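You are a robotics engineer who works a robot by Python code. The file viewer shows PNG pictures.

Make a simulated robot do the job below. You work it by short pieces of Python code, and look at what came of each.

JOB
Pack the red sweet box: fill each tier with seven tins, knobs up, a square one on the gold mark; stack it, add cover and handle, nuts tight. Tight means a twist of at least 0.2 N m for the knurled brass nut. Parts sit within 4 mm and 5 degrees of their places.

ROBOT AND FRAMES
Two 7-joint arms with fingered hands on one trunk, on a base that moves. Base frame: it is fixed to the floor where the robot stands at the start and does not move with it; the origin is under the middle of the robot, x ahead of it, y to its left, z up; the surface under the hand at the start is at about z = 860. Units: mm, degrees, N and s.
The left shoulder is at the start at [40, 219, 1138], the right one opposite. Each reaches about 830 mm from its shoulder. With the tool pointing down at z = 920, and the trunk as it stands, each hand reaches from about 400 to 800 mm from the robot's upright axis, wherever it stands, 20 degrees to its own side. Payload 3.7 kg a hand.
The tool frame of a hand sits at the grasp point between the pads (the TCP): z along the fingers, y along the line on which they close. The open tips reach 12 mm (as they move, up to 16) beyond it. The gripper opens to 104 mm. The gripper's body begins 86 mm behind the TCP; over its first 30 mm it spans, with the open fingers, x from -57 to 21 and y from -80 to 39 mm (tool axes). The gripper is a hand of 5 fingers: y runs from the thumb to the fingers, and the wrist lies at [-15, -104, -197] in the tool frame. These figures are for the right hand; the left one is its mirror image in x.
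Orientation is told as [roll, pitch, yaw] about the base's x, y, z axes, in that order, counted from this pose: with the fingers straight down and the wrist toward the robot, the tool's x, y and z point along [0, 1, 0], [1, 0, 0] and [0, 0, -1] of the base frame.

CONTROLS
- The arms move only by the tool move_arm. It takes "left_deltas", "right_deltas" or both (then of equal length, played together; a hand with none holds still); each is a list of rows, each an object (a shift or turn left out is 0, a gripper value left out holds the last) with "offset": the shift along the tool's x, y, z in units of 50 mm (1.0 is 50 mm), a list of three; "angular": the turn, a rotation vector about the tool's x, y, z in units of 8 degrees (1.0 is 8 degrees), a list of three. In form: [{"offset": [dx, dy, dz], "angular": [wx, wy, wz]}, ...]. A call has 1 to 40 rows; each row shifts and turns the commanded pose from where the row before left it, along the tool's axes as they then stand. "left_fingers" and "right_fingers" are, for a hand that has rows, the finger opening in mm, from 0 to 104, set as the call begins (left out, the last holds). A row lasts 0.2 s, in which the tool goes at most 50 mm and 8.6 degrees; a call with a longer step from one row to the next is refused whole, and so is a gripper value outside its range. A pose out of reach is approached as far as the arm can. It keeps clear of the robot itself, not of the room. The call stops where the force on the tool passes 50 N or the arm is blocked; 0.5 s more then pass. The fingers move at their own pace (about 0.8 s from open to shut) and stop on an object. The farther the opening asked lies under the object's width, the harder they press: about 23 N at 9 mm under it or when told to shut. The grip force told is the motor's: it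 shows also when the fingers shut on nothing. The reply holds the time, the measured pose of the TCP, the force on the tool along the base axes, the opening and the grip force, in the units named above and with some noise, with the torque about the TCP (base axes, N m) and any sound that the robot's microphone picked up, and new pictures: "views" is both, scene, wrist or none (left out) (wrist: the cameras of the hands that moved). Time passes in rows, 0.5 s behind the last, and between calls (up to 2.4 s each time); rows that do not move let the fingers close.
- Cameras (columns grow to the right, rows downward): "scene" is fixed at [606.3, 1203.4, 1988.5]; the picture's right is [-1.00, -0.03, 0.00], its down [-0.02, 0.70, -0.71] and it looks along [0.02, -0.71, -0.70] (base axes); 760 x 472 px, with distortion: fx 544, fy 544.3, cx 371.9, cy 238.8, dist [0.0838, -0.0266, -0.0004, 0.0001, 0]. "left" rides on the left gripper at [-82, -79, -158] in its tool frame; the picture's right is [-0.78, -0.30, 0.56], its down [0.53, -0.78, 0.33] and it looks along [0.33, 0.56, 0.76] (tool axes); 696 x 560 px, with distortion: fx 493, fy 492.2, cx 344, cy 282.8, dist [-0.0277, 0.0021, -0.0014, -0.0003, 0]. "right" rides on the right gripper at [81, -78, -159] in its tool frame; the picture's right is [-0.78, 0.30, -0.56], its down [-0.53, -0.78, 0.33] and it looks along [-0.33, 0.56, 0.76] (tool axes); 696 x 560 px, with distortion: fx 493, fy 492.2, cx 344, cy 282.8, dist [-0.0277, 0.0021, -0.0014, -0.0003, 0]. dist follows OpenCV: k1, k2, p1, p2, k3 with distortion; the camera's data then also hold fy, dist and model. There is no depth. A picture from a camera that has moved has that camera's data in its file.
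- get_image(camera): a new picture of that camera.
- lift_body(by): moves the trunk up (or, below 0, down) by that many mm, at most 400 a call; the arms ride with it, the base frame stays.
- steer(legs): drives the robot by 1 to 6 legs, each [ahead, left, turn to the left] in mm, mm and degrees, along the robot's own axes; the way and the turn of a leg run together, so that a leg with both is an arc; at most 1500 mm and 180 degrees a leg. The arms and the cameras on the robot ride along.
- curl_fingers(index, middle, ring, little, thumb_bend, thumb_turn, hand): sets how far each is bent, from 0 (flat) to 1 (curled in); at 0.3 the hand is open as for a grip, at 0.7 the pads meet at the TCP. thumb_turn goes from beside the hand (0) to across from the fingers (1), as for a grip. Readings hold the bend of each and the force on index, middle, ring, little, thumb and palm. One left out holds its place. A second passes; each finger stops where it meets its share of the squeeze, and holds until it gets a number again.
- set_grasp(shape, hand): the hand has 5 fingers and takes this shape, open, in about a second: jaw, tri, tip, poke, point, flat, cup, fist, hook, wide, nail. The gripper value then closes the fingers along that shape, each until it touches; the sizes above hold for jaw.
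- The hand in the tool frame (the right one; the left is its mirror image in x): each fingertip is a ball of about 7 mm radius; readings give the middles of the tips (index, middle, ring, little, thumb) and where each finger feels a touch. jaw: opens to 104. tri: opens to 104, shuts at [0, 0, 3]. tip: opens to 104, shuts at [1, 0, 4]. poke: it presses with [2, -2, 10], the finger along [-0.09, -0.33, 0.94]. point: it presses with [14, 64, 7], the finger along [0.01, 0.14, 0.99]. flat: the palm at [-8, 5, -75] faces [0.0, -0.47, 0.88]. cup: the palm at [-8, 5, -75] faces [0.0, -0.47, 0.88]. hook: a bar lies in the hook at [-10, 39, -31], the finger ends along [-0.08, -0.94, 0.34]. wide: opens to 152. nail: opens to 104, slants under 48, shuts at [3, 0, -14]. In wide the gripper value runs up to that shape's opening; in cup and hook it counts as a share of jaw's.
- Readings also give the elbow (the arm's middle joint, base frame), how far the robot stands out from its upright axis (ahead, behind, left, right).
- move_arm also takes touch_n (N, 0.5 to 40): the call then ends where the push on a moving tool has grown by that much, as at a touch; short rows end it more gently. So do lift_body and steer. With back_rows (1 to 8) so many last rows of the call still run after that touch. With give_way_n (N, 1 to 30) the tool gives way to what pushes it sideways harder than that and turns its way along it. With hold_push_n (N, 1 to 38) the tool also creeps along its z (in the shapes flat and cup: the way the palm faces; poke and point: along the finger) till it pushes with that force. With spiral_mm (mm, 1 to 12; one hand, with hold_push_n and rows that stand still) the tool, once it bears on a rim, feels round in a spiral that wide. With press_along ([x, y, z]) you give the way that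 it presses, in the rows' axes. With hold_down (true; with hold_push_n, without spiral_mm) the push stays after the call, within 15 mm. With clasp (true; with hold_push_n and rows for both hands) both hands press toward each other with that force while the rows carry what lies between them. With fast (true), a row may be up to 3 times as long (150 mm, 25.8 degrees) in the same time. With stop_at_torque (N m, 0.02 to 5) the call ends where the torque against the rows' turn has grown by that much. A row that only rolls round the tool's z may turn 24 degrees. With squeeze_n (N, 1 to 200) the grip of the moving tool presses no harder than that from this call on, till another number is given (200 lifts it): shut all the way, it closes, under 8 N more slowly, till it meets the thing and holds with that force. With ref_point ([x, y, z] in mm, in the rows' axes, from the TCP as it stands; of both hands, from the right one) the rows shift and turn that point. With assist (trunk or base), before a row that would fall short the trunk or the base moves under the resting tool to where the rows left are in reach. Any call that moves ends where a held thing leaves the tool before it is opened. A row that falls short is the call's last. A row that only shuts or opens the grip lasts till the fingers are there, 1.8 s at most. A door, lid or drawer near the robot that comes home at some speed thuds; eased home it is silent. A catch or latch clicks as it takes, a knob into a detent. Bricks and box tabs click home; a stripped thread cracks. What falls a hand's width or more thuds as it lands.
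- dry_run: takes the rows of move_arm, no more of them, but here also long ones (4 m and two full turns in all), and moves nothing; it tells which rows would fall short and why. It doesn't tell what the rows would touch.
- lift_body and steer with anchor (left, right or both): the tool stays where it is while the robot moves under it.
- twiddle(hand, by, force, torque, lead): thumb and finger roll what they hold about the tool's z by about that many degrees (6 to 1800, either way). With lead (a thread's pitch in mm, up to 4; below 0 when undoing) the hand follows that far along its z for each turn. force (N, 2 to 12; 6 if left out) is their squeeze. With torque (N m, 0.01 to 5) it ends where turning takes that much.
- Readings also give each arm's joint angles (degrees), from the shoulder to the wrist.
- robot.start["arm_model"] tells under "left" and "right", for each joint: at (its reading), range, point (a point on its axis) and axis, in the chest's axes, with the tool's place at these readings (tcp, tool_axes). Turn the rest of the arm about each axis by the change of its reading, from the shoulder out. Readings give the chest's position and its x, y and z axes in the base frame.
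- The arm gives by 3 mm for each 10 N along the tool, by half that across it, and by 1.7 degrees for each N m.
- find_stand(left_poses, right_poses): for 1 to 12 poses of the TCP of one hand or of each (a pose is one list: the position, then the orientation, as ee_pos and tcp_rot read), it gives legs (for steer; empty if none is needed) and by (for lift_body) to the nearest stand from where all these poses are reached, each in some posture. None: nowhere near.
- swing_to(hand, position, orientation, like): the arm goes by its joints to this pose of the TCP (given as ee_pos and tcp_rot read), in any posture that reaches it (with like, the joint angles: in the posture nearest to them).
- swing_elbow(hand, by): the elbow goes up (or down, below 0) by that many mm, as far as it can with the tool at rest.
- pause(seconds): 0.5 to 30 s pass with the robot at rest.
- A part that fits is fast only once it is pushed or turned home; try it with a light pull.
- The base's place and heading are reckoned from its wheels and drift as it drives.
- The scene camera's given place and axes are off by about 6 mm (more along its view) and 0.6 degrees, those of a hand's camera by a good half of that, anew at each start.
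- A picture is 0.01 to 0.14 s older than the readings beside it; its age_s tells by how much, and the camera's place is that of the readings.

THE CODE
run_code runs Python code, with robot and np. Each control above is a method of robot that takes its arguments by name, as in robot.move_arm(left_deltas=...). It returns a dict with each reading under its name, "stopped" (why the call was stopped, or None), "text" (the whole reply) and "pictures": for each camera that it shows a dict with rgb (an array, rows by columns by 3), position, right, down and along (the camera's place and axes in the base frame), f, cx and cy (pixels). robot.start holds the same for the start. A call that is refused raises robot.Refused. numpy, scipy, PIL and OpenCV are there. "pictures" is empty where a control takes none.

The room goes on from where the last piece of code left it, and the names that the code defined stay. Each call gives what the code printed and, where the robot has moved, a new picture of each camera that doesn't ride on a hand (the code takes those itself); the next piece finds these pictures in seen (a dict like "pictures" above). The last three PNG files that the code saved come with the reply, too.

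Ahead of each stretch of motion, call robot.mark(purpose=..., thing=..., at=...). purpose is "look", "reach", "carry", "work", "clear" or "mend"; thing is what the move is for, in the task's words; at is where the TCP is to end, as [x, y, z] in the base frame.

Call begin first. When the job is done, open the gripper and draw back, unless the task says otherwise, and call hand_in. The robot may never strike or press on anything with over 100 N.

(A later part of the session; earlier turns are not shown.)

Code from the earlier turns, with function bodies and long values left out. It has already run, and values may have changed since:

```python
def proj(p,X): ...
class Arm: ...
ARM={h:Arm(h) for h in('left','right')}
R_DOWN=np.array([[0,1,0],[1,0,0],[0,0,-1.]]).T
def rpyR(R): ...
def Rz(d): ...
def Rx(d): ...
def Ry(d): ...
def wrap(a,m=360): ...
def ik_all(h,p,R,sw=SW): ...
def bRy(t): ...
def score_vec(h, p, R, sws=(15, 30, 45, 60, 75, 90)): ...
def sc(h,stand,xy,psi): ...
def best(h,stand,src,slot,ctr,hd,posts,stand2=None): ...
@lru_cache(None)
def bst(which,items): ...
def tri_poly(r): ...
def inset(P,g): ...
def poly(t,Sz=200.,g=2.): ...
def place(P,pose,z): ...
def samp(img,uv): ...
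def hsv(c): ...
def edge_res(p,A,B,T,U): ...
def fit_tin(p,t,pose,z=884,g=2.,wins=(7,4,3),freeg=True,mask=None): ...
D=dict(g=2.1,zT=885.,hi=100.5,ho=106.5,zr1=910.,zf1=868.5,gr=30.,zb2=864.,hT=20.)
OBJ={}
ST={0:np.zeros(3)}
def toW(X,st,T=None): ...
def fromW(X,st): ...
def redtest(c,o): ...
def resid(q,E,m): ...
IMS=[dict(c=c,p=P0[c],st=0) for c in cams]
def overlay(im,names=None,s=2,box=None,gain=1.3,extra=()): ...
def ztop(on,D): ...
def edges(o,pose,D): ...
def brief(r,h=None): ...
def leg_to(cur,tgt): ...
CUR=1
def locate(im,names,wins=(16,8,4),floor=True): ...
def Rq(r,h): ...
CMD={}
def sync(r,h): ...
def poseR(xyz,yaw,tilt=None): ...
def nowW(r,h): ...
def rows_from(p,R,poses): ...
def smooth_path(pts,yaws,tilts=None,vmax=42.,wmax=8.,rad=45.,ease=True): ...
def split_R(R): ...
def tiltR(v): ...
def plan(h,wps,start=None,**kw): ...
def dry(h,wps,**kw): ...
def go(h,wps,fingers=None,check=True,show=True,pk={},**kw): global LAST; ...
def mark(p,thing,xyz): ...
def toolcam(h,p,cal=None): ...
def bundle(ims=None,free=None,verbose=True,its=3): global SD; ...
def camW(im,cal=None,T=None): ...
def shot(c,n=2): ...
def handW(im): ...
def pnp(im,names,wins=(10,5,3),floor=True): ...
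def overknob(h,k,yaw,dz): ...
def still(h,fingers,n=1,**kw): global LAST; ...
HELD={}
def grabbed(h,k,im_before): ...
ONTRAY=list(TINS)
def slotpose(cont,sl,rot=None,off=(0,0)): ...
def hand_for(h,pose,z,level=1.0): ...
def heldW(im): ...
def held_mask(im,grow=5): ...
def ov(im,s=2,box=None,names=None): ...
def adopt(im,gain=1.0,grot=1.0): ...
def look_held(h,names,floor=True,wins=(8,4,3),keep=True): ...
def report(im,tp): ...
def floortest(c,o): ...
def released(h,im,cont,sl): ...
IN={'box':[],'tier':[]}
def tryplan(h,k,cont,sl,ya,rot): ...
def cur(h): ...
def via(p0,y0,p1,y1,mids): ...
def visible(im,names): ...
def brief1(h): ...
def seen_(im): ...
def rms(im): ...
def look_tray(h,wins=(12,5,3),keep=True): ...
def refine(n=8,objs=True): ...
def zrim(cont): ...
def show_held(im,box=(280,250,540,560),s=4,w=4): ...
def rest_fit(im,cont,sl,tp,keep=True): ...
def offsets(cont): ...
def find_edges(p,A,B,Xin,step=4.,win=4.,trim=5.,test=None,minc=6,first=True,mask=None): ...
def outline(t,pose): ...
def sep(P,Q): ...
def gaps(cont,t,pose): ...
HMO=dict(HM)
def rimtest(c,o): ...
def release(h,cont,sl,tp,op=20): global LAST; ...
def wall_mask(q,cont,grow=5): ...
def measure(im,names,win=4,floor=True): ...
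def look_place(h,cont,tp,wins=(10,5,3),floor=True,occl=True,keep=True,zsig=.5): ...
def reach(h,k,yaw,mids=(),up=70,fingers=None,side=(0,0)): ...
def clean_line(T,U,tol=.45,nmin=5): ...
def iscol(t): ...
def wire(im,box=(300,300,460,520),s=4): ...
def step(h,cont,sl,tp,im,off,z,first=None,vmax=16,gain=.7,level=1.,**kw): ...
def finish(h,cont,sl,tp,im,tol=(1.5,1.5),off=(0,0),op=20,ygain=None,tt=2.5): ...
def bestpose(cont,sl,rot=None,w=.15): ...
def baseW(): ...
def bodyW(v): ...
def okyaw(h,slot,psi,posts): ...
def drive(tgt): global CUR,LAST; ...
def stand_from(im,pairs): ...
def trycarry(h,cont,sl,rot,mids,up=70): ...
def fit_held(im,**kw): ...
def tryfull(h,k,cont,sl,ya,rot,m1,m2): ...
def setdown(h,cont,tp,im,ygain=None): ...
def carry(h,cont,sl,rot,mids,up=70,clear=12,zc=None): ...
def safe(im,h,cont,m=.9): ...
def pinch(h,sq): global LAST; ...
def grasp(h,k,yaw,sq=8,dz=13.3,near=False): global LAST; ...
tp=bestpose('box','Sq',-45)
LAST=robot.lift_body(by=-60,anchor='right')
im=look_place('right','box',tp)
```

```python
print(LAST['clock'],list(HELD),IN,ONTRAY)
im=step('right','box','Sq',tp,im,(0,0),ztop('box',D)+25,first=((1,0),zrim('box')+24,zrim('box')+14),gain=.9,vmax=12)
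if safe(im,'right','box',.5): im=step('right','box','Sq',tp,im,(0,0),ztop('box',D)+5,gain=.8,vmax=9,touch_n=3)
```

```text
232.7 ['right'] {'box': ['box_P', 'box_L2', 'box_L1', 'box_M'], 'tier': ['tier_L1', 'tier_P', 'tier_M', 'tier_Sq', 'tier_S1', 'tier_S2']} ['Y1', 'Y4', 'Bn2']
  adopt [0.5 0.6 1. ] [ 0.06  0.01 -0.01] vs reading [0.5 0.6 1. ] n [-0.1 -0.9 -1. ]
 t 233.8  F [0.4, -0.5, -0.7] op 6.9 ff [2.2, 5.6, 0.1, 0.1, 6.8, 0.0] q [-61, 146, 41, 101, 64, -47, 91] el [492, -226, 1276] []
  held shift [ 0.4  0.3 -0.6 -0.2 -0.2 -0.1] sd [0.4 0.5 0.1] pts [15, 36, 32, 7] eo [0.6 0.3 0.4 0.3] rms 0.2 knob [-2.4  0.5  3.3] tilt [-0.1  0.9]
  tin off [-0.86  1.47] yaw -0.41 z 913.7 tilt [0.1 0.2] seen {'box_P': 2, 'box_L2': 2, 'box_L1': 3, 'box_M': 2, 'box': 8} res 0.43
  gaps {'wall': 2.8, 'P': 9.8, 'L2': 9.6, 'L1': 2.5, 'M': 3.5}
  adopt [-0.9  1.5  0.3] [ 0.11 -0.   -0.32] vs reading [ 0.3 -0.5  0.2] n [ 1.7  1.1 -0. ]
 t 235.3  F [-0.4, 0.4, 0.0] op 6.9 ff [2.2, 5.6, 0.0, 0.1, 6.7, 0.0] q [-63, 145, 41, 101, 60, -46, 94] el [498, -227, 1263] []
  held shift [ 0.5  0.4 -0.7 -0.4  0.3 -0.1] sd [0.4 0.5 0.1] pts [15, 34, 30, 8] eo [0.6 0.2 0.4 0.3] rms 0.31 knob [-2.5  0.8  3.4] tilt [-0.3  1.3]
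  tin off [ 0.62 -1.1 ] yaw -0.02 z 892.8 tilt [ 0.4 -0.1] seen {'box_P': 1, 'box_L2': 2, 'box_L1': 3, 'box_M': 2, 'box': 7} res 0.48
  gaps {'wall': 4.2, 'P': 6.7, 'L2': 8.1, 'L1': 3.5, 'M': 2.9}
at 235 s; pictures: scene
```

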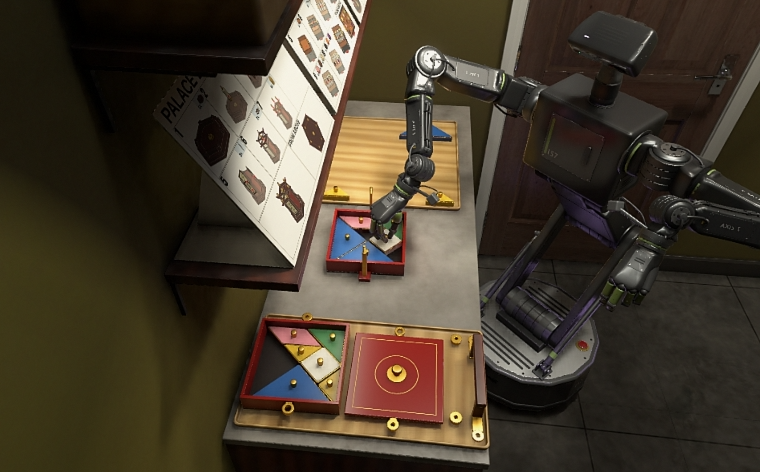

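```python
im,ok=finish('right','box','Sq',tp,im,tol=(1.6,1.5),op=19,off=(-.2,.3)); print(ok)
```

```text
adopt [ 0.4 -1.2 -0.5] [ 0.19 -0.01  0.07] vs reading [-0.   0.6  0.6] n [ 0.  -0.4 -1.3]
 t 236.6 STOP stopped in row 3 (right hand): the force on the tool changed by as much as was asked; the  F [0.4, -0.3, 0.9] op 6.9 ff [2.5, 5.8, 0.0, 0.0, 7.3, 0.1] q [-64, 146, 41, 101, 59, -46, 94] el [494, -220, 1263] []
  held shift [ 0.4  0.4 -0.6 -0.4 -0.   0.2] sd [0.4 0.4 0.1] pts [15, 31, 27, 8] eo [0.4 0.3 0.4 0.3] rms 0.14 knob [-2.5  0.9  3.3] tilt [-0.2  1.6]
  tin off [-0.31  0.66] yaw 0.25 z 888.2 tilt [0.7 0.1] seen {'box_P': 1, 'box_L2': 2, 'box_L1': 3, 'box_M': 2, 'box': 6} res 0.48
  adopt [0.9 0.  1.2] [0.01 0.05 0.03] vs reading [0.9 0.  1.2] n [0.3 0.4 1. ]
  gaps {'wall': 3.1, 'P': 8.8, 'L2': 9.2, 'L1': 2.7, 'M': 3.7}
 t 237.9  F [-0.2, 0.8, 2.1] op 20.9 ff [0.0, 0.0, 0.1, 0.1, 1.9, 0.0] q [-64, 146, 41, 101, 60, -46, 94] el [494, -220, 1263] []
  held shift [ 0.4 -0.5 -1.5  0.3 -0.1  0.5] sd [0.5 0.4 0.2] pts [15, 30, 19, 15] eo [0.1 0.  0.  0. ] rms 0.17 knob [-2.9  0.5  4.8] tilt [-0.2  1.3]
  tin off [-0.47  0.12] yaw 0.67 z 887.3 tilt [0.3 0. ] seen {'box_P': 1, 'box_L2': 2, 'box_L1': 3, 'box_M': 2, 'box': 6} res 0.42
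  adopt [ 0.  -0.2  0.6] [-0.01 -0.04 -0.04] vs reading [-0.5 -0.4  0.1] n [ 0.7 -0.5  0.2]
  rests box_Sq [-1.06  0.25] 0.93 edges 3 [-0.4 -0.3 -0.   0.  -0.5 -0.2]
True
at 238 s; pictures: scene
```

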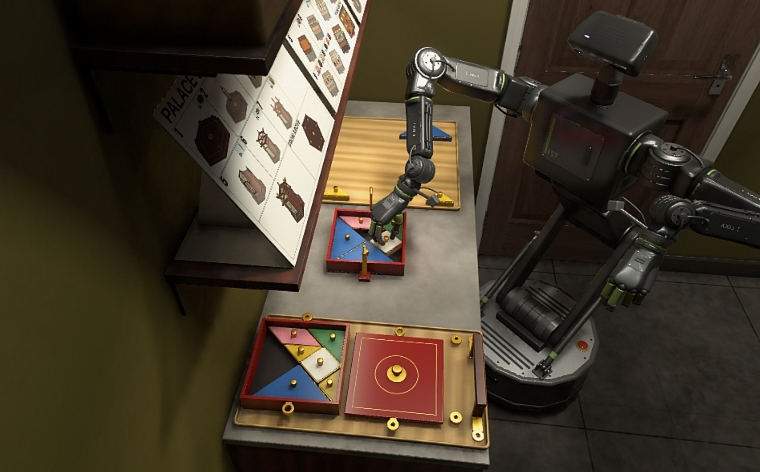

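```python
bundle(verbose=False); offsets('box')
def chestW(dz=0):
    C=Rz(ST[CUR][2])@np.array(LAST['chest axes']).T; return toW(LAST['chest position'],CUR)+[0,0,dz],C
def ikW(h,xyz,yaw,sw,dz=0,tilt=None):
    c,C=chestW(dz); R=Rz(yaw)@(np.eye(3) if tilt is None else tilt)@R_DOWN; return ik_all(h,C.T@(np.array(xyz,float)-c),C.T@R,np.array(sw,float))
def jpath(h,q0,q1,dz=0,n=31):
    c,C=chestW(dz); A=ARM[h]; F=[A.fk(np.array(q0)+(np.array(q1)-q0)*t) for t in np.linspace(0,1,n)]
    P=np.array([C@f[0]+c for f in F]); W=np.array([C@f[2][5]+c for f in F]); El=np.array([C@f[2][3]+c for f in F])
    a,b=P[0],P[-1]; u=(b-a)/np.linalg.norm(b-a); s_=np.clip((P-a)@u,0,np.linalg.norm(b-a)); dev=np.linalg.norm(P-a-s_[:,None]*u,axis=1)
    X=np.r_[P,W,El,(P+W)/2,(W+El)/2]; sh=np.hypot(np.maximum(0,688+.066*X[:,1]-X[:,0]),np.maximum(0,1325-X[:,2]))
    return dict(dev=int(dev.max()),zmin=int(P[:,2].min()),zmax=int(P[:,2].max()),shelf=int(sh.min()),mid=P[n//2].round(0).tolist())
qn=np.array(LAST['right_joint angles']); p0,y0,t0=cur('right'); print(p0.round(0),y0,qn)
for start,ys in (((600,70,1050),29),((540,-20,1060),60),((500,-120,1060),90)):
    Qs,m,el,d=ikW('right',start,ys,np.arange(60,151,3.),60); c=[(abs(Qs[2,i]-qn).sum(),i) for i in range(Qs.shape[1]) if m[2,i]>0]
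    if not c: print(start,'none'); continue
    qs=Qs[2,min(c)[1]]; print(start,qs.round(0))
    for end,ye in (((427,-120,1040),175),((427,-120,1040),130),((430,-200,1040),150),((450,-250,1050),110)):
        Qe,me,el,d=ikW('right',end,ye,[30,45,60],60)
        for i in (0,1,2): print('   ',end,ye,Qe[0,i].round(0).astype(int).tolist(),int(me[0,i]),jpath('right',qs,Qe[0,i],60))
```

```text
box_P [ 1.8 -0.3] -0.92
  box_L2 [1.2 0.2] -0.05
  box_L1 [ 0.2 -1.6] 0.1
  box_M [ 0.5 -0.8] 0.33
  box_Sq [-1.4 -0.1] 1.01
[596.  89. 902.] 29.885047512107434 [-64.  145.8  40.7 100.8  59.5 -45.9  94.3]
(600, 70, 1050) [-51. 142.  41. 103.  75. -50.  80.]
    (427, -120, 1040) 175 [35, 35, -3, 115, 111, -138, -63] -22 {'dev': 199, 'zmin': 1019, 'zmax': 1090, 'shelf': 96, 'mid': [559.0, -240.0, 1048.0]}
    (427, -120, 1040) 175 [37, 47, -13, 115, 114, -126, -69] -10 {'dev': 199, 'zmin': 1020, 'zmax': 1089, 'shelf': 98, 'mid': [569.0, -236.0, 1050.0]}
    (427, -120, 1040) 175 [44, 59, -28, 115, 118, -114, -76] 0 {'dev': 203, 'zmin': 1021, 'zmax': 1090, 'shelf': 98, 'mid': [577.0, -236.0, 1054.0]}
    (427, -120, 1040) 130 [22, 40, 13, 126, 100, -121, -38] -5 {'dev': 176, 'zmin': 1030, 'zmax': 1091, 'shelf': 117, 'mid': [575.0, -202.0, 1064.0]}
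    (427, -120, 1040) 130 [19, 53, 8, 126, 104, -107, -41] 7 {'dev': 163, 'zmin': 1033, 'zmax': 1085, 'shelf': 122, 'mid': [578.0, -185.0, 1064.0]}
    (427, -120, 1040) 130 [17, 66, 2, 126, 110, -94, -45] 18 {'dev': 151, 'zmin': 1035, 'zmax': 1080, 'shelf': 126, 'mid': [579.0, -170.0, 1064.0]}
    (430, -200, 1040) 150 [16, 44, 23, 122, 113, -134, -55] -18 {'dev': 138, 'zmin': 1039, 'zmax': 1094, 'shelf': 113, 'mid': [557.0, -218.0, 1080.0]}
    (430, -200, 1040) 150 [9, 55, 21, 122, 115, -121, -61] -6 {'dev': 127, 'zmin': 1039, 'zmax': 1084, 'shelf': 117, 'mid': [563.0, -203.0, 1074.0]}
    (430, -200, 1040) 150 [0, 67, 21, 122, 119, -109, -68] 5 {'dev': 112, 'zmin': 1040, 'zmax': 1074, 'shelf': 124, 'mid': [564.0, -183.0, 1067.0]}
    (450, -250, 1050) 110 [-3, 46, 51, 125, 106, -124, -40] -8 {'dev': 109, 'zmin': 1050, 'zmax': 1109, 'shelf': 126, 'mid': [576.0, -186.0, 1108.0]}
    (450, -250, 1050) 110 [-19, 54, 55, 125, 110, -111, -45] 4 {'dev': 82, 'zmin': 1050, 'zmax': 1088, 'shelf': 128, 'mid': [571.0, -160.0, 1088.0]}
    (450, -250, 1050) 110 [-40, 60, 65, 125, 114, -98, -50] 17 {'dev': 49, 'zmin': 1050, 'zmax': 1064, 'shelf': 134, 'mid': [558.0, -131.0, 1064.0]}
(540, -20, 1060) [-44. 113.  44. 121.  82. -47.  36.]
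    (427, -120, 1040) 175 [35, 35, -3, 115, 111, -138, -63] -22 {'dev': 117, 'zmin': 1016, 'zmax': 1063, 'shelf': 149, 'mid': [508.0, -190.0, 1026.0]}
    (427, -120, 1040) 175 [37, 47, -13, 115, 114, -126, -69] -10 {'dev': 113, 'zmin': 1017, 'zmax': 1061, 'shelf': 150, 'mid': [515.0, -183.0, 1027.0]}
    (427, -120, 1040) 175 [44, 59, -28, 115, 118, -114, -76] 0 {'dev': 110, 'zmin': 1018, 'zmax': 1060, 'shelf': 151, 'mid': [519.0, -176.0, 1027.0]}
    (427, -120, 1040) 130 [22, 40, 13, 126, 100, -121, -38] -5 {'dev': 101, 'zmin': 1032, 'zmax': 1067, 'shelf': 163, 'mid': [521.0, -167.0, 1046.0]}
    (427, -120, 1040) 130 [19, 53, 8, 126, 104, -107, -41] 7 {'dev': 89, 'zmin': 1034, 'zmax': 1064, 'shelf': 166, 'mid': [521.0, -153.0, 1047.0]}
    (427, -120, 1040) 130 [17, 66, 2, 126, 110, -94, -45] 18 {'dev': 77, 'zmin': 1036, 'zmax': 1062, 'shelf': 169, 'mid': [520.0, -141.0, 1047.0]}
    (430, -200, 1040) 150 [16, 44, 23, 122, 113, -134, -55] -18 {'dev': 73, 'zmin': 1039, 'zmax': 1069, 'shelf': 154, 'mid': [509.0, -192.0, 1057.0]}
    (430, -200, 1040) 150 [9, 55, 21, 122, 115, -121, -61] -6 {'dev': 66, 'zmin': 1039, 'zmax': 1063, 'shelf': 156, 'mid': [513.0, -181.0, 1053.0]}
    (430, -200, 1040) 150 [0, 67, 21, 122, 119, -109, -68] 5 {'dev': 56, 'zmin': 1039, 'zmax': 1060, 'shelf': 159, 'mid': [514.0, -168.0, 1048.0]}
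    (450, -250, 1050) 110 [-3, 46, 51, 125, 106, -124, -40] -8 {'dev': 64, 'zmin': 1050, 'zmax': 1089, 'shelf': 160, 'mid': [532.0, -183.0, 1088.0]}
    (450, -250, 1050) 110 [-19, 54, 55, 125, 110, -111, -45] 4 {'dev': 47, 'zmin': 1050, 'zmax': 1076, 'shelf': 161, 'mid': [528.0, -166.0, 1076.0]}
    (450, -250, 1050) 110 [-40, 60, 65, 125, 114, -98, -50] 17 {'dev': 28, 'zmin': 1050, 'zmax': 1062, 'shelf': 164, 'mid': [520.0, -148.0, 1061.0]}
(500, -120, 1060) [ 14. 107. -16. 124. 120. -46. -30.]
    (427, -120, 1040) 175 [35, 35, -3, 115, 111, -138, -63] -22 {'dev': 5, 'zmin': 1039, 'zmax': 1060, 'shelf': 167, 'mid': [438.0, -124.0, 1044.0]}
    (427, -120, 1040) 175 [37, 47, -13, 115, 114, -126, -69] -10 {'dev': 8, 'zmin': 1037, 'zmax': 1060, 'shelf': 167, 'mid': [445.0, -127.0, 1040.0]}
    (427, -120, 1040) 175 [44, 59, -28, 115, 118, -114, -76] 0 {'dev': 14, 'zmin': 1034, 'zmax': 1060, 'shelf': 167, 'mid': [452.0, -131.0, 1036.0]}
    (427, -120, 1040) 130 [22, 40, 13, 126, 100, -121, -38] -5 {'dev': 14, 'zmin': 1039, 'zmax': 1060, 'shelf': 172, 'mid': [443.0, -110.0, 1054.0]}
    (427, -120, 1040) 130 [19, 53, 8, 126, 104, -107, -41] 7 {'dev': 10, 'zmin': 1039, 'zmax': 1060, 'shelf': 172, 'mid': [446.0, -112.0, 1050.0]}
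    (427, -120, 1040) 130 [17, 66, 2, 126, 110, -94, -45] 18 {'dev': 6, 'zmin': 1040, 'zmax': 1060, 'shelf': 172, 'mid': [451.0, -115.0, 1048.0]}
    (430, -200, 1040) 150 [16, 44, 23, 122, 113, -134, -55] -18 {'dev': 38, 'zmin': 1039, 'zmax': 1065, 'shelf': 165, 'mid': [438.0, -138.0, 1065.0]}
    (430, -200, 1040) 150 [9, 55, 21, 122, 115, -121, -61] -6 {'dev': 31, 'zmin': 1039, 'zmax': 1060, 'shelf': 167, 'mid': [444.0, -139.0, 1057.0]}
    (430, -200, 1040) 150 [0, 67, 21, 122, 119, -109, -68] 5 {'dev': 25, 'zmin': 1040, 'zmax': 1060, 'shelf': 168, 'mid': [449.0, -141.0, 1051.0]}
    (450, -250, 1050) 110 [-3, 46, 51, 125, 106, -124, -40] -8 {'dev': 44, 'zmin': 1050, 'zmax': 1086, 'shelf': 167, 'mid': [459.0, -132.0, 1086.0]}
    (450, -250, 1050) 110 [-19, 54, 55, 125, 110, -111, -45] 4 {'dev': 42, 'zmin': 1050, 'zmax': 1074, 'shelf': 169, 'mid': [456.0, -127.0, 1075.0]}
    (450, -250, 1050) 110 [-40, 60, 65, 125, 114, -98, -50] 17 {'dev': 46, 'zmin': 1050, 'zmax': 1062, 'shelf': 172, 'mid': [452.0, -120.0, 1063.0]}
at 238 s; pictures: none, as the robot has not moved
```

```python
mark('clear','white square tin in the lower tier',toW(CMD['right'][0],CUR)+[0,0,60])
LAST=robot.lift_body(by=60)
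for h in('left','right'): sync(LAST,h)
brief(LAST)
h='right'
im=shot(h); im['mask']=HMO[h]; pnp(im,['box']+IN['box']+visible(im,ONTRAY)); print(seen_(im),rms(im)); IMS.append(im); bundle(verbose=False); offsets('box')
ov(im,s=1.5).save('/tmp/a.png')
```

```text
t 239.2 stopped: None base [29.0, -116.0, 39.0] chest [32.8, -112.5, 1217.7]
  left [110.3, 400.2, 1087.6] [0.0, 0.0, 48.8] F [0.7, -0.4, -0.1] M [0.01, 0.03, -0.02] op 18.8 grip 0.0 q [92, 90, -75, 134, 71, -80, 55] el [-258, 340, 1224]
  right [606.2, 72.3, 959.4] [-0.1, -1.0, 28.4] F [-0.2, -0.2, 0.2] M [0.04, 0.02, 0.0] op 19.4 grip 0.1 q [-64, 146, 41, 101, 59, -46, 95] el [499, -236, 1324]
{'box_L2': 2, 'box_L1': 3, 'box_M': 2, 'box_Sq': 3, 'box': 8} 0.29
  box_P [ 1.8 -0.3] -0.92
  box_L2 [1.2 0.2] -0.05
  box_L1 [ 0.2 -1.6] 0.11
  box_M [ 0.5 -0.8] 0.33
  box_Sq [-1.4 -0.2] 1.07
Traceback (most recent call last):
  File "code119", line 7, in <module>
    ov(im,s=1.5).save('/tmp/a.png')
    ~~^^^^^^^^^^
  File "code27", line 38, in ov
    return overlay(im,names,s=s,box=box,extra=ex,gain=1.5)
  File "code15", line 125, in overlay
    q=camW(im,CAL[im['c']]+im.get('n',0)); H,W=q['rgb'].shape[:2]; u0,v0,u1,v1=box or (0,0,W,H); I=crop(q,u0,v0,u1,v1,s,gain,ticks=50); d=ImageDraw.Draw(I,'RGBA'); f=lambda u:tuple((np.array(u)-[u0,v0]+.5)*s)
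                                                                                                   ~~~~^^^^^^^^^^^^^^^^^^^^^^^^^^^^^^^
  File "code2", line 55, in crop
    im=Image.fromarray(a).resize(((u1-u0)*s,(v1-v0)*s),Image.BICUBIC)
TypeError: 'float' object cannot be interpreted as an integer
at 239 s; pictures: scene
```

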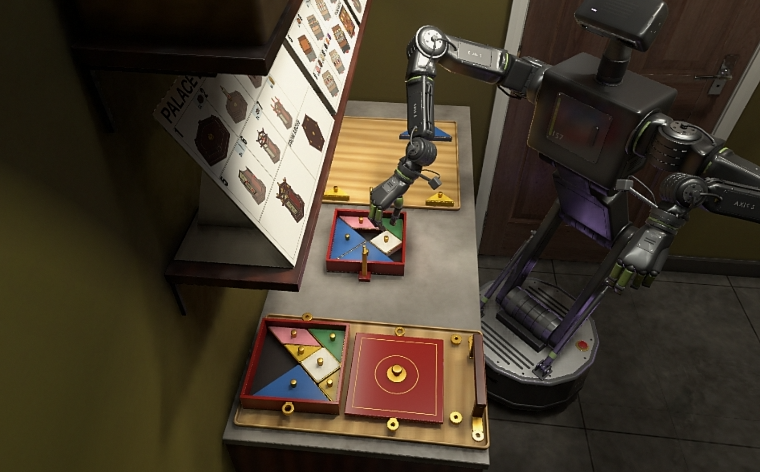

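```python
ov(im,s=2).save('/tmp/a.png')
p0,y0,t0=cur(h); print(p0,y0)
dry(h,[(p0+[0,0,60],y0+3),((540,-20,1060),60)])
dry(h,[(p0+[0,0,60],y0+3),((540,-20,1060),60),((500,-120,1060),90)])
dry(h,[(p0+[0,0,60],y0+3),((540,-20,1060),60),((450,-120,1040),130),((429,-119,930),175),((429,-119,898),175)])
for yaw in (165,170,175,180):
    Qs,m,el,d=ikW(h,(429,-119,898),yaw,np.arange(-30,151,10)); i,j=np.unravel_index(m.argmax(),m.shape); print(yaw,i,j*10-30,m.max().round(),Qs[i,j].round())
    print(m[:2].round().astype(int))
```

```text
[596.64917073  88.20402529 959.4       ] 29.89766381942806
6 rows: every row is in reach
10 rows: every row is in reach
21 rows: every row is in reach
165 0 90 33.0 [ 52.  71. -69. 111. 111. -79. -92.]
[[-44 -46 -43 -38 -31 -23 -15  -6   2  11  19  28  33  33  21   2 -10 -20
  -27]
 [-44 -46 -43 -38 -31 -23 -15  -6   2  11  19  28  33  33  21   2 -10 -20
  -27]]
170 0 100 33.0 [  79.   70. -100.  111.  117.  -74.  -99.]
[[-44 -46 -45 -40 -33 -25 -17  -8   0   9  17  25  33  33  22   4  -9 -18
  -26]
 [-44 -46 -45 -40 -33 -25 -17  -8   0   9  17  25  33  33  22   4  -9 -18
  -26]]
175 0 100 34.0 [  79.   69. -101.  110.  117.  -76. -102.]
[[-43 -47 -46 -42 -35 -27 -19 -11  -2   6  15  23  31  34  23   5  -7 -17
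  -24]
 [-43 -47 -46 -42 -35 -27 -19 -11  -2   6  15  23  31  34  23   5  -7 -17
  -24]]
180 0 100 35.0 [  80.   67. -101.  109.  117.  -79. -105.]
[[-43 -47 -47 -43 -37 -29 -21 -13  -4   4  12  21  29  35  23   7  -6 -15
  -23]
 [-43 -47 -47 -43 -37 -29 -21 -13  -4   4  12  21  29  35  23   7  -6 -15
  -23]]
at 239 s; pictures: scene, a.png
```

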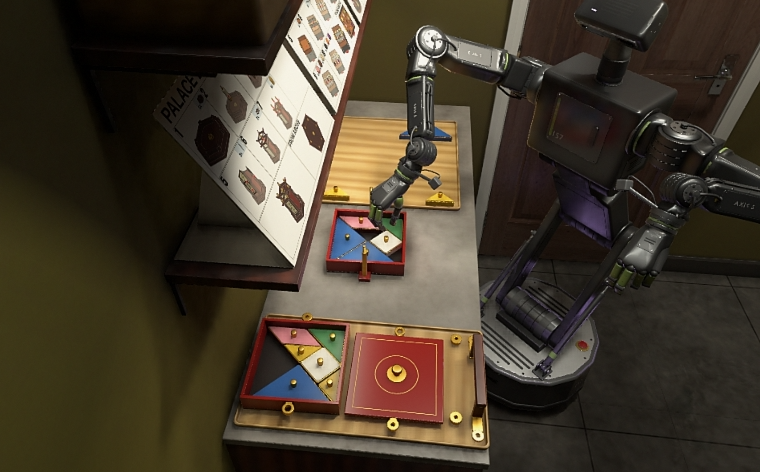

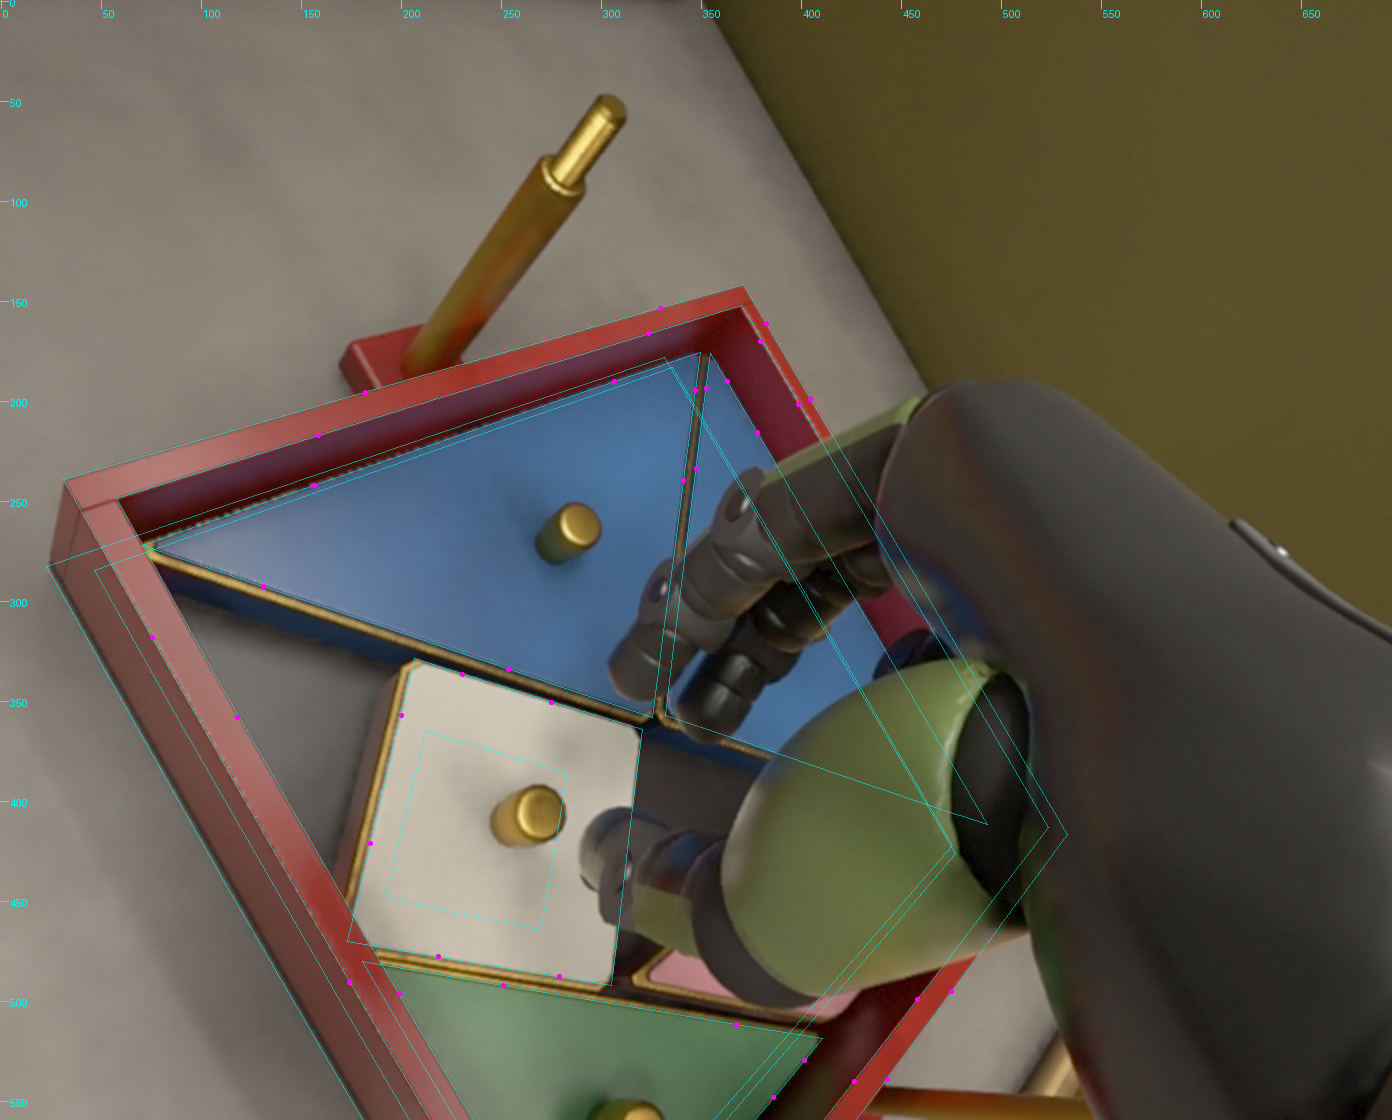

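```python
def dryw(h,wps,**kw):
    rows,poses=plan(h,wps,**kw); t=robot.dry_run(**{h+'_deltas':rows})['text']; print(len(rows),t[:600].replace('\n',' | ')); return rows
tp=slotpose('box','S2',180); print(tp)
for ya in (165,175,185):
    a=overknob(h,'Y4',ya,13); e=np.r_[tp[:2],902]
    dryw(h,[(p0+[0,0,60],y0+3),((540,-20,1060),60),((450,-120,1020),130),(a+[0,0,50],ya),(a,ya),(a+[0,0,70],ya),((500,-40,1040),ya-90),(e+[0,0,120],ya-180),(e,ya-180)],vmax=60,wmax=13,rad=10,ease=False)
```

```text
[647.47366284  55.55972519 177.62943918]
29 right hand would fall short: row 28, 29 (row 28: joint 1, 2 at its end (1 is at the shoulder); short by 57.0 mm and 2.0 degrees; another posture of the arm reaches the last pose; with assist the robot looks for a place from which the rows are in reach) | right fingertips at the last pose, as now bent (base frame): [[675.0, 43.0, 900.0], [670.0, 26.0, 899.0], [642.0, 17.0, 958.0], [638.0, 7.0, 965.0], [639.0, 44.0, 900.0]]
30 right hand would fall short: row 29, 30 (row 29: joint 1, 2 at its end (1 is at the shoulder); short by 25.0 mm and 0.0 degrees; another posture of the arm reaches the last pose; with assist the robot looks for a place from which the rows are in reach) | right fingertips at the last pose, as now bent (base frame): [[674.0, 46.0, 900.0], [672.0, 28.0, 899.0], [646.0, 15.0, 958.0], [644.0, 4.0, 965.0], [638.0, 41.0, 900.0]]
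31 right hand would fall short: row 31 (row 31: joint 1, 2 at its end (1 is at the shoulder); short by 56.0 mm and 0.0 degrees; another posture of the arm reaches the last pose; with assist the robot looks for a place from which the rows are in reach) | right fingertips at the last pose, as now bent (base frame): [[672.0, 50.0, 901.0], [674.0, 32.0, 900.0], [650.0, 14.0, 959.0], [650.0, 3.0, 966.0], [638.0, 38.0, 901.0]]
at 239 s; pictures: scene
```

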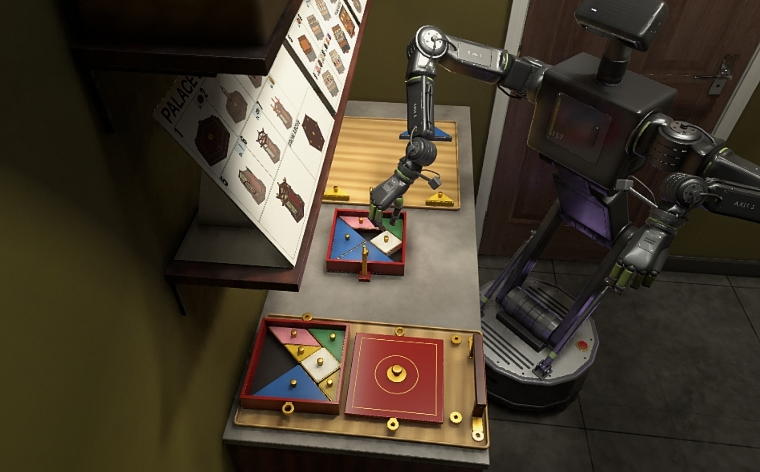

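```python
mark('reach','small yellow tin',overknob(h,'Y4',175,15))
go(h,[(p0+[0,0,60],y0+3),((540,-20,1060),60)],fingers=26,show=False); brief1(h)
q0=np.array(LAST['right_joint angles'])
for xyz,yaw in [((427,-120,1040),130),((429,-119,1000),150),((429,-119,980),175),((429,-119,1000),175)]:
    sw=np.arange(40,121,10); Qs,m,el,d=ikW(h,xyz,yaw,sw)
    for j in range(len(sw)):
        if m[0,j]>8: print(xyz,yaw,sw[j],Qs[0,j].round().astype(int),m[0,j].round(),jpath(h,q0,Qs[0,j]))
```

```text
t 240.9  F [-1.3, 0.7, 0.2] op 22.5 ff [0.1, 0.1, 0.1, 0.0, 0.0, 0.1] q [-35, 118, 33, 122, 84, -42, 38] el [456, -398, 1337] []
(427, -120, 1040) 130 50 [  18   57    6  126  106 -103  -42] 12.0 {'dev': 78, 'zmin': 1036, 'zmax': 1067, 'shelf': 169, 'mid': [519.0, -140.0, 1050.0]}
(427, -120, 1040) 130 60 [ 17  66   2 126 110 -94 -45] 18.0 {'dev': 72, 'zmin': 1037, 'zmax': 1065, 'shelf': 170, 'mid': [518.0, -134.0, 1049.0]}
(427, -120, 1040) 130 70 [ 17  74  -4 126 114 -86 -48] 18.0 {'dev': 68, 'zmin': 1037, 'zmax': 1064, 'shelf': 172, 'mid': [518.0, -129.0, 1049.0]}
(427, -120, 1040) 130 80 [ 25  83 -17 126 118 -77 -52] 18.0 {'dev': 68, 'zmin': 1037, 'zmax': 1064, 'shelf': 172, 'mid': [518.0, -129.0, 1049.0]}
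(427, -120, 1040) 130 90 [ 129   87 -126  126  124  -69  -57] 18.0 {'dev': 119, 'zmin': 1029, 'zmax': 1072, 'shelf': 162, 'mid': [527.0, -170.0, 1042.0]}
(429, -119, 1000) 150 60 [  23   61  -11  119  109 -101  -64] 14.0 {'dev': 97, 'zmin': 997, 'zmax': 1064, 'shelf': 162, 'mid': [528.0, -159.0, 1023.0]}
(429, -119, 1000) 150 70 [ 28  69 -22 119 113 -93 -67] 22.0 {'dev': 96, 'zmin': 998, 'zmax': 1064, 'shelf': 163, 'mid': [528.0, -157.0, 1023.0]}
(429, -119, 1000) 150 80 [ 43  76 -41 119 117 -85 -71] 25.0 {'dev': 99, 'zmin': 997, 'zmax': 1064, 'shelf': 162, 'mid': [530.0, -159.0, 1023.0]}
(429, -119, 1000) 150 90 [ 79  80 -82 119 123 -77 -75] 25.0 {'dev': 112, 'zmin': 995, 'zmax': 1064, 'shelf': 160, 'mid': [530.0, -170.0, 1018.0]}
(429, -119, 1000) 150 100 [ 122   78 -130  119  129  -70  -81] 17.0 {'dev': 118, 'zmin': 988, 'zmax': 1064, 'shelf': 159, 'mid': [519.0, -164.0, 1005.0]}
(429, -119, 980) 175 70 [  42   63  -38  114  112 -104  -86] 11.0 {'dev': 119, 'zmin': 974, 'zmax': 1064, 'shelf': 157, 'mid': [531.0, -182.0, 1002.0]}
(429, -119, 980) 175 80 [ 56  69 -57 114 117 -96 -90] 19.0 {'dev': 121, 'zmin': 973, 'zmax': 1064, 'shelf': 157, 'mid': [531.0, -182.0, 1001.0]}
(429, -119, 980) 175 90 [ 78  71 -84 114 121 -89 -94] 26.0 {'dev': 124, 'zmin': 970, 'zmax': 1064, 'shelf': 157, 'mid': [528.0, -181.0, 995.0]}
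(429, -119, 980) 175 100 [ 103   70 -113  114  127  -82  -99] 30.0 {'dev': 123, 'zmin': 964, 'zmax': 1064, 'shelf': 157, 'mid': [518.0, -172.0, 985.0]}
(429, -119, 980) 175 110 [ 120   66 -135  114  133  -75 -104] 12.0 {'dev': 116, 'zmin': 958, 'zmax': 1064, 'shelf': 160, 'mid': [502.0, -151.0, 973.0]}
(429, -119, 1000) 175 70 [  45   64  -39  114  115 -105  -84] 10.0 {'dev': 116, 'zmin': 990, 'zmax': 1064, 'shelf': 155, 'mid': [529.0, -178.0, 1011.0]}
(429, -119, 1000) 175 80 [ 61  69 -59 114 119 -97 -88] 18.0 {'dev': 118, 'zmin': 989, 'zmax': 1064, 'shelf': 155, 'mid': [529.0, -179.0, 1009.0]}
(429, -119, 1000) 175 90 [ 84  72 -87 114 124 -90 -93] 25.0 {'dev': 122, 'zmin': 984, 'zmax': 1064, 'shelf': 155, 'mid': [526.0, -178.0, 1003.0]}
(429, -119, 1000) 175 100 [ 108   70 -116  114  129  -83  -98] 30.0 {'dev': 121, 'zmin': 978, 'zmax': 1064, 'shelf': 156, 'mid': [516.0, -168.0, 993.0]}
(429, -119, 1000) 175 110 [ 125   65 -137  114  135  -77 -104] 10.0 {'dev': 114, 'zmin': 971, 'zmax': 1064, 'shelf': 159, 'mid': [499.0, -146.0, 981.0]}
at 241 s; pictures: scene
```

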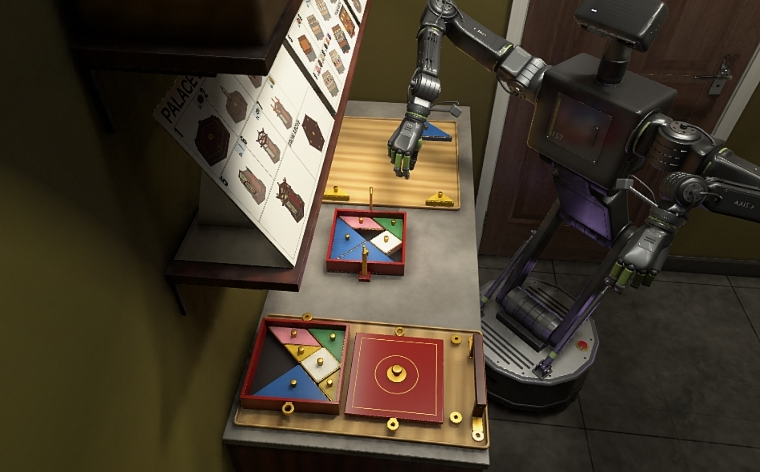

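```python
def swing(h,xyz,yaw,like,tilt=(0,0)):
    global LAST
    p,R=poseR(xyz,yaw)
    LAST=robot.swing_to(hand=h,position=[float(x) for x in p],orientation=[0.,0.,float(wrap(yaw-ST[CUR][2]))],like=[float(x) for x in like])
    if LAST['stopped']: sync(LAST,h)
    else: CMD[h]=(p,R)
    brief1(h); print('  err',(np.array(LAST[h+'_ee_pos'])-p).round(1),LAST[h+'_tcp_rot'])
swing(h,(429,-119,1000),155,[30,68,-25,118,113,-95,-70])
p0,y0,t0=cur(h); print(p0,y0)
for ya in (165,175,185):
    a=overknob(h,'Y4',ya,13); e=np.r_[tp[:2],902]
    dryw(h,[(a+[0,0,35],ya),(a,ya),(a+[0,0,70],ya),((500,-40,1040),ya-90),(e+[0,0,120],ya-180),(e,ya-180)],vmax=60,wmax=13,rad=10,ease=False)
```

```text
t 243.7  F [-0.2, 0.2, 0.1] op 22.5 ff [0.1, 0.0, 0.0, 0.0, 0.0, 0.1] q [31, 67, -24, 119, 113, -96, -70] el [451, -422, 1116] []
  err [ 0.8 -0.9  0. ] [-0.2, 0.1, 153.5]
[ 429. -119. 1000.] 155.0
19 every row is in reach | right fingertips at the last pose, as now bent (base frame): [[677.0, 41.0, 898.0], [673.0, 24.0, 898.0], [642.0, 16.0, 957.0], [638.0, 6.0, 964.0], [636.0, 44.0, 899.0]]
19 every row is in reach | right fingertips at the last pose, as now bent (base frame): [[676.0, 45.0, 898.0], [675.0, 27.0, 898.0], [646.0, 14.0, 957.0], [644.0, 3.0, 964.0], [635.0, 41.0, 899.0]]
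20 every row is in reach | right fingertips at the last pose, as now bent (base frame): [[674.0, 49.0, 898.0], [676.0, 31.0, 898.0], [650.0, 13.0, 957.0], [650.0, 2.0, 964.0], [635.0, 37.0, 899.0]]
at 244 s; pictures: scene
```

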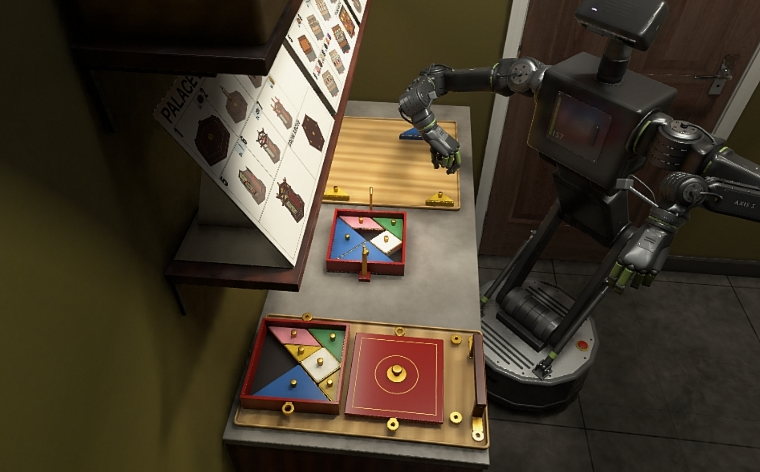

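```python
reach(h,'Y4',175,up=0)
im=look_tray(h,keep=False); print(seen_(im),rms(im),im['n'].round(2)); print((handW(im)[0]-overknob(h,'Y4',175,44)).round(1))
ov(im,s=2).save('/tmp/a.png')
```

```text
t 245.2  F [0.8, 0.7, -0.6] op 22.5 ff [0.0, 0.0, 0.0, 0.0, 0.0, 0.0] q [32, 61, -36, 112, 105, -102, -90] el [453, -396, 1088] []
{'Y4': 2} 0.1 [ 1.05  1.1   0.04  0.01 -0.01  0.01]
[-0.7 -0.6  1.5]
at 245 s; pictures: scene, a.png
```

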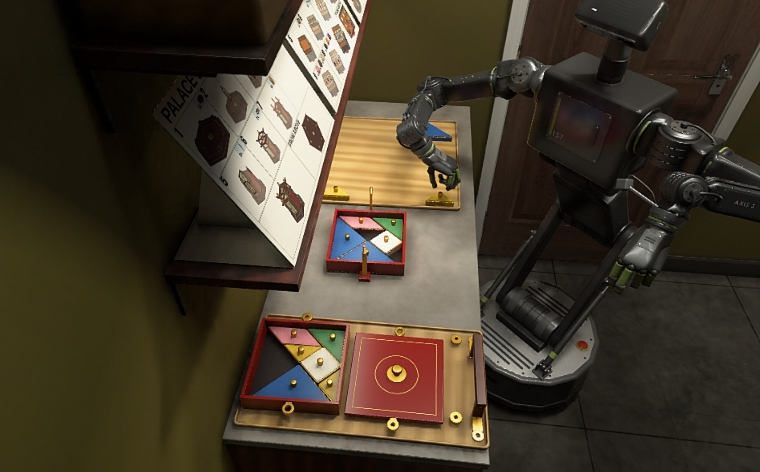

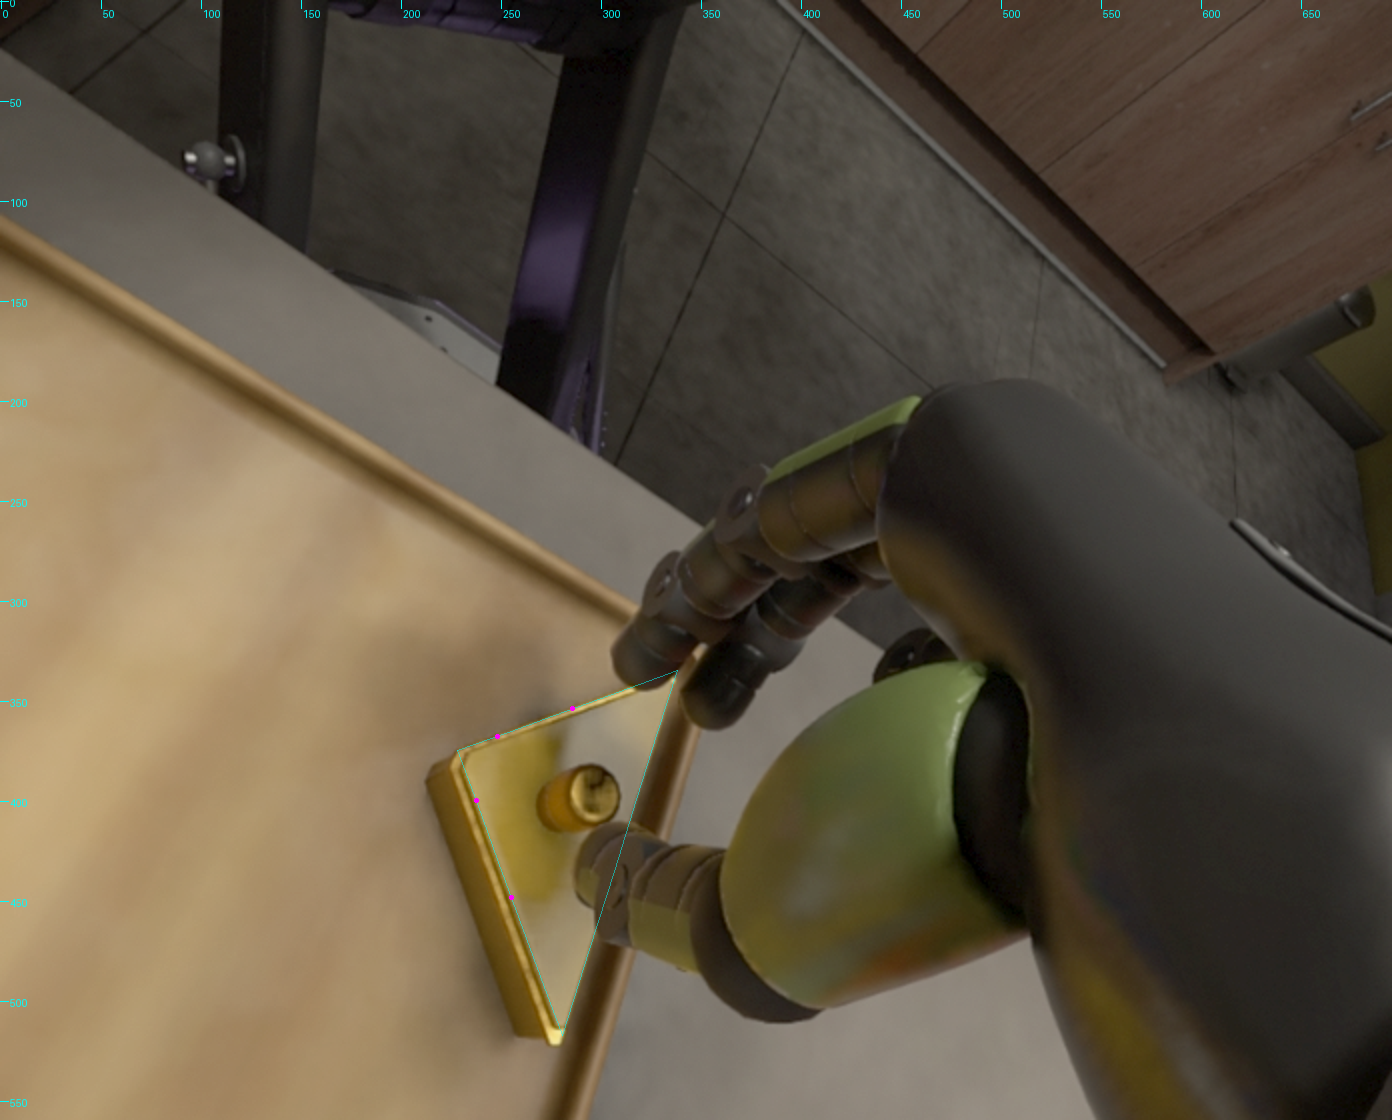

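```python
print(proj(camW(im),np.r_[OBJ['Y4']['pose'][:2],D['zT']+15.5]).round(1))
im=grasp(h,'Y4',175); wire(im,box=(250,300,460,560)).save('/tmp/a.png'); print(HELD[h]['p'].round(1))
```

```text
[295.7 394.5]
  seen {'Y4': 2} 0.97
Traceback (most recent call last):
  File "code125", line 2, in <module>
    im=grasp(h,'Y4',175); wire(im,box=(250,300,460,560)).save('/tmp/a.png'); print(HELD[h]['p'].round(1))
  File "code106", line 14, in grasp
    im=look_tray(h); bundle(verbose=False,its=1); print('  seen',seen_(im),rms(im)); assert k in im['m'] and rms(im)<.8
                                                                                            ^^^^^^^^^^^^^^^^^^^^^^^^^^^
AssertionError
at 245 s; pictures: none, as the robot has not moved
```

```python
bad=IMS.pop(); print(bad['m'],bad['r']); bundle(verbose=False); print(OBJ['Y4']['pose'],ST[CUR])
for i in range(3):
    im=look_tray(h,keep=False,wins=(6,3)); print(seen_(im),rms(im),im['n'].round(2),(handW(im)[0]-overknob(h,'Y4',175,44)).round(1),proj(camW(im),np.r_[OBJ['Y4']['pose'][:2],D['zT']+15.5]).round(1))
ov(im,s=4,box=(190,310,370,540)).save('/tmp/a.png')
```

```text
{'Y4': array([[1.00000000e+00, 5.36172164e-01, 2.84130700e+02, 3.54971956e+02,
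        5.77350269e-01],
       [1.00000000e+00, 8.10150308e-01, 2.53273078e+02, 3.68843498e+02,
        5.77350269e-01],
       [2.00000000e+00, 1.56659027e-01, 2.37233999e+02, 3.98861235e+02,
        7.45355992e-01],
       [2.00000000e+00, 4.57438790e-01, 2.52623777e+02, 4.41198206e+02,
        7.45355992e-01]])} {'Y4': array([ 1.88229925, -0.46572589, -0.06056709,  0.0888876 ])}
[ 429.05119353 -119.14799866   -3.06351093] [-4.42909867  0.87373808  1.49854001]
{'Y4': 2} 0.1 [ 1.06  1.12  0.04  0.01 -0.01  0.01] [-0.7 -0.5  1.5] [295.7 394.5]
{'Y4': 2} 0.11 [ 1.05  1.1   0.04  0.01 -0.01  0.01] [-0.7 -0.6  1.5] [295.7 394.5]
{'Y4': 2} 0.1 [ 1.05  1.1   0.04  0.01 -0.01  0.01] [-0.7 -0.6  1.5] [295.7 394.5]
at 245 s; pictures: a.png
```

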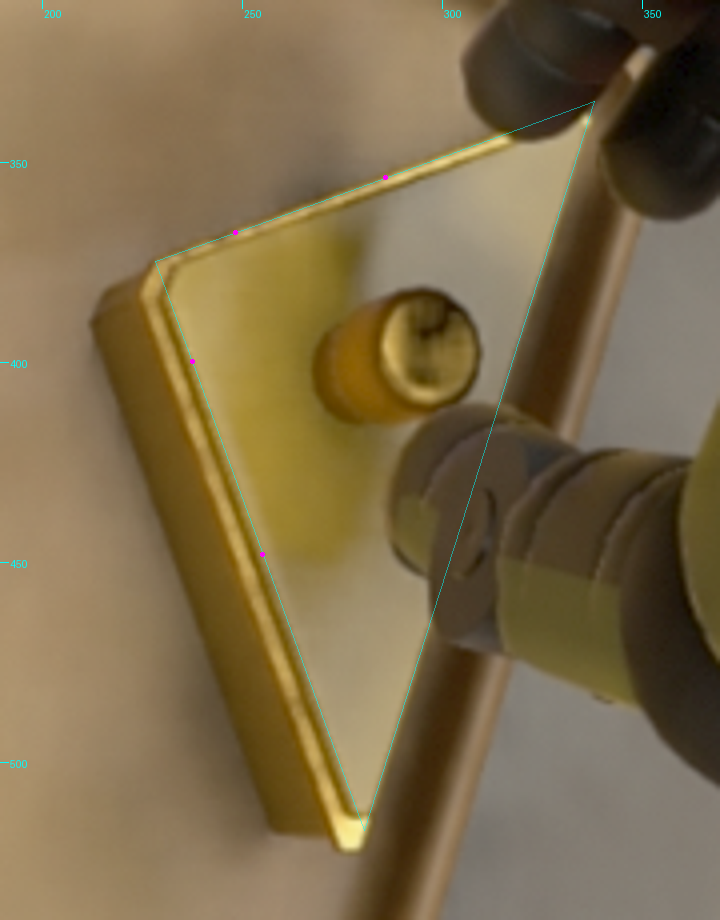

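```python
k='Y4'; yaw=175; dz=13.3
adopt(im,gain=.7); go(h,[(overknob(h,k,yaw,dz+14),yaw),(overknob(h,k,yaw,dz),yaw)],pk=dict(vmax=14,rad=8),show=False,fingers=26); brief1(h)
im1=look_tray(h,wins=(6,3),keep=False); e=handW(im1)[0]-overknob(h,k,yaw,dz); print('  at knob, off',e.round(1),seen_(im1),rms(im1),proj(camW(im1),np.r_[OBJ['Y4']['pose'][:2],D['zT']+15.5]).round(1))
print(toW(LAST['right_ee_pos'],CUR)-overknob(h,k,yaw,dz))
ov(im1,s=4,box=(220,280,420,540)).save('/tmp/a.png')
```

```text
adopt [-0.8 -0.5  1.5] [-0.07  0.19 -0.21] vs reading [ 0.4  2.5 -0.9] n [1.  1.1 0. ]
 t 246.3  F [-0.8, -0.1, 1.3] op 22.5 ff [0.0, 0.0, 0.0, 0.1, 0.6, 0.0] q [30, 59, -38, 110, 101, -100, -94] el [448, -393, 1076] []
  at knob, off [0.5 0.2 0.9] {'Y4': 1} 0.07 [335.  376.9]
[ 0.99867     0.82130261 -1.05899363]
at 246 s; pictures: scene, a.png
```

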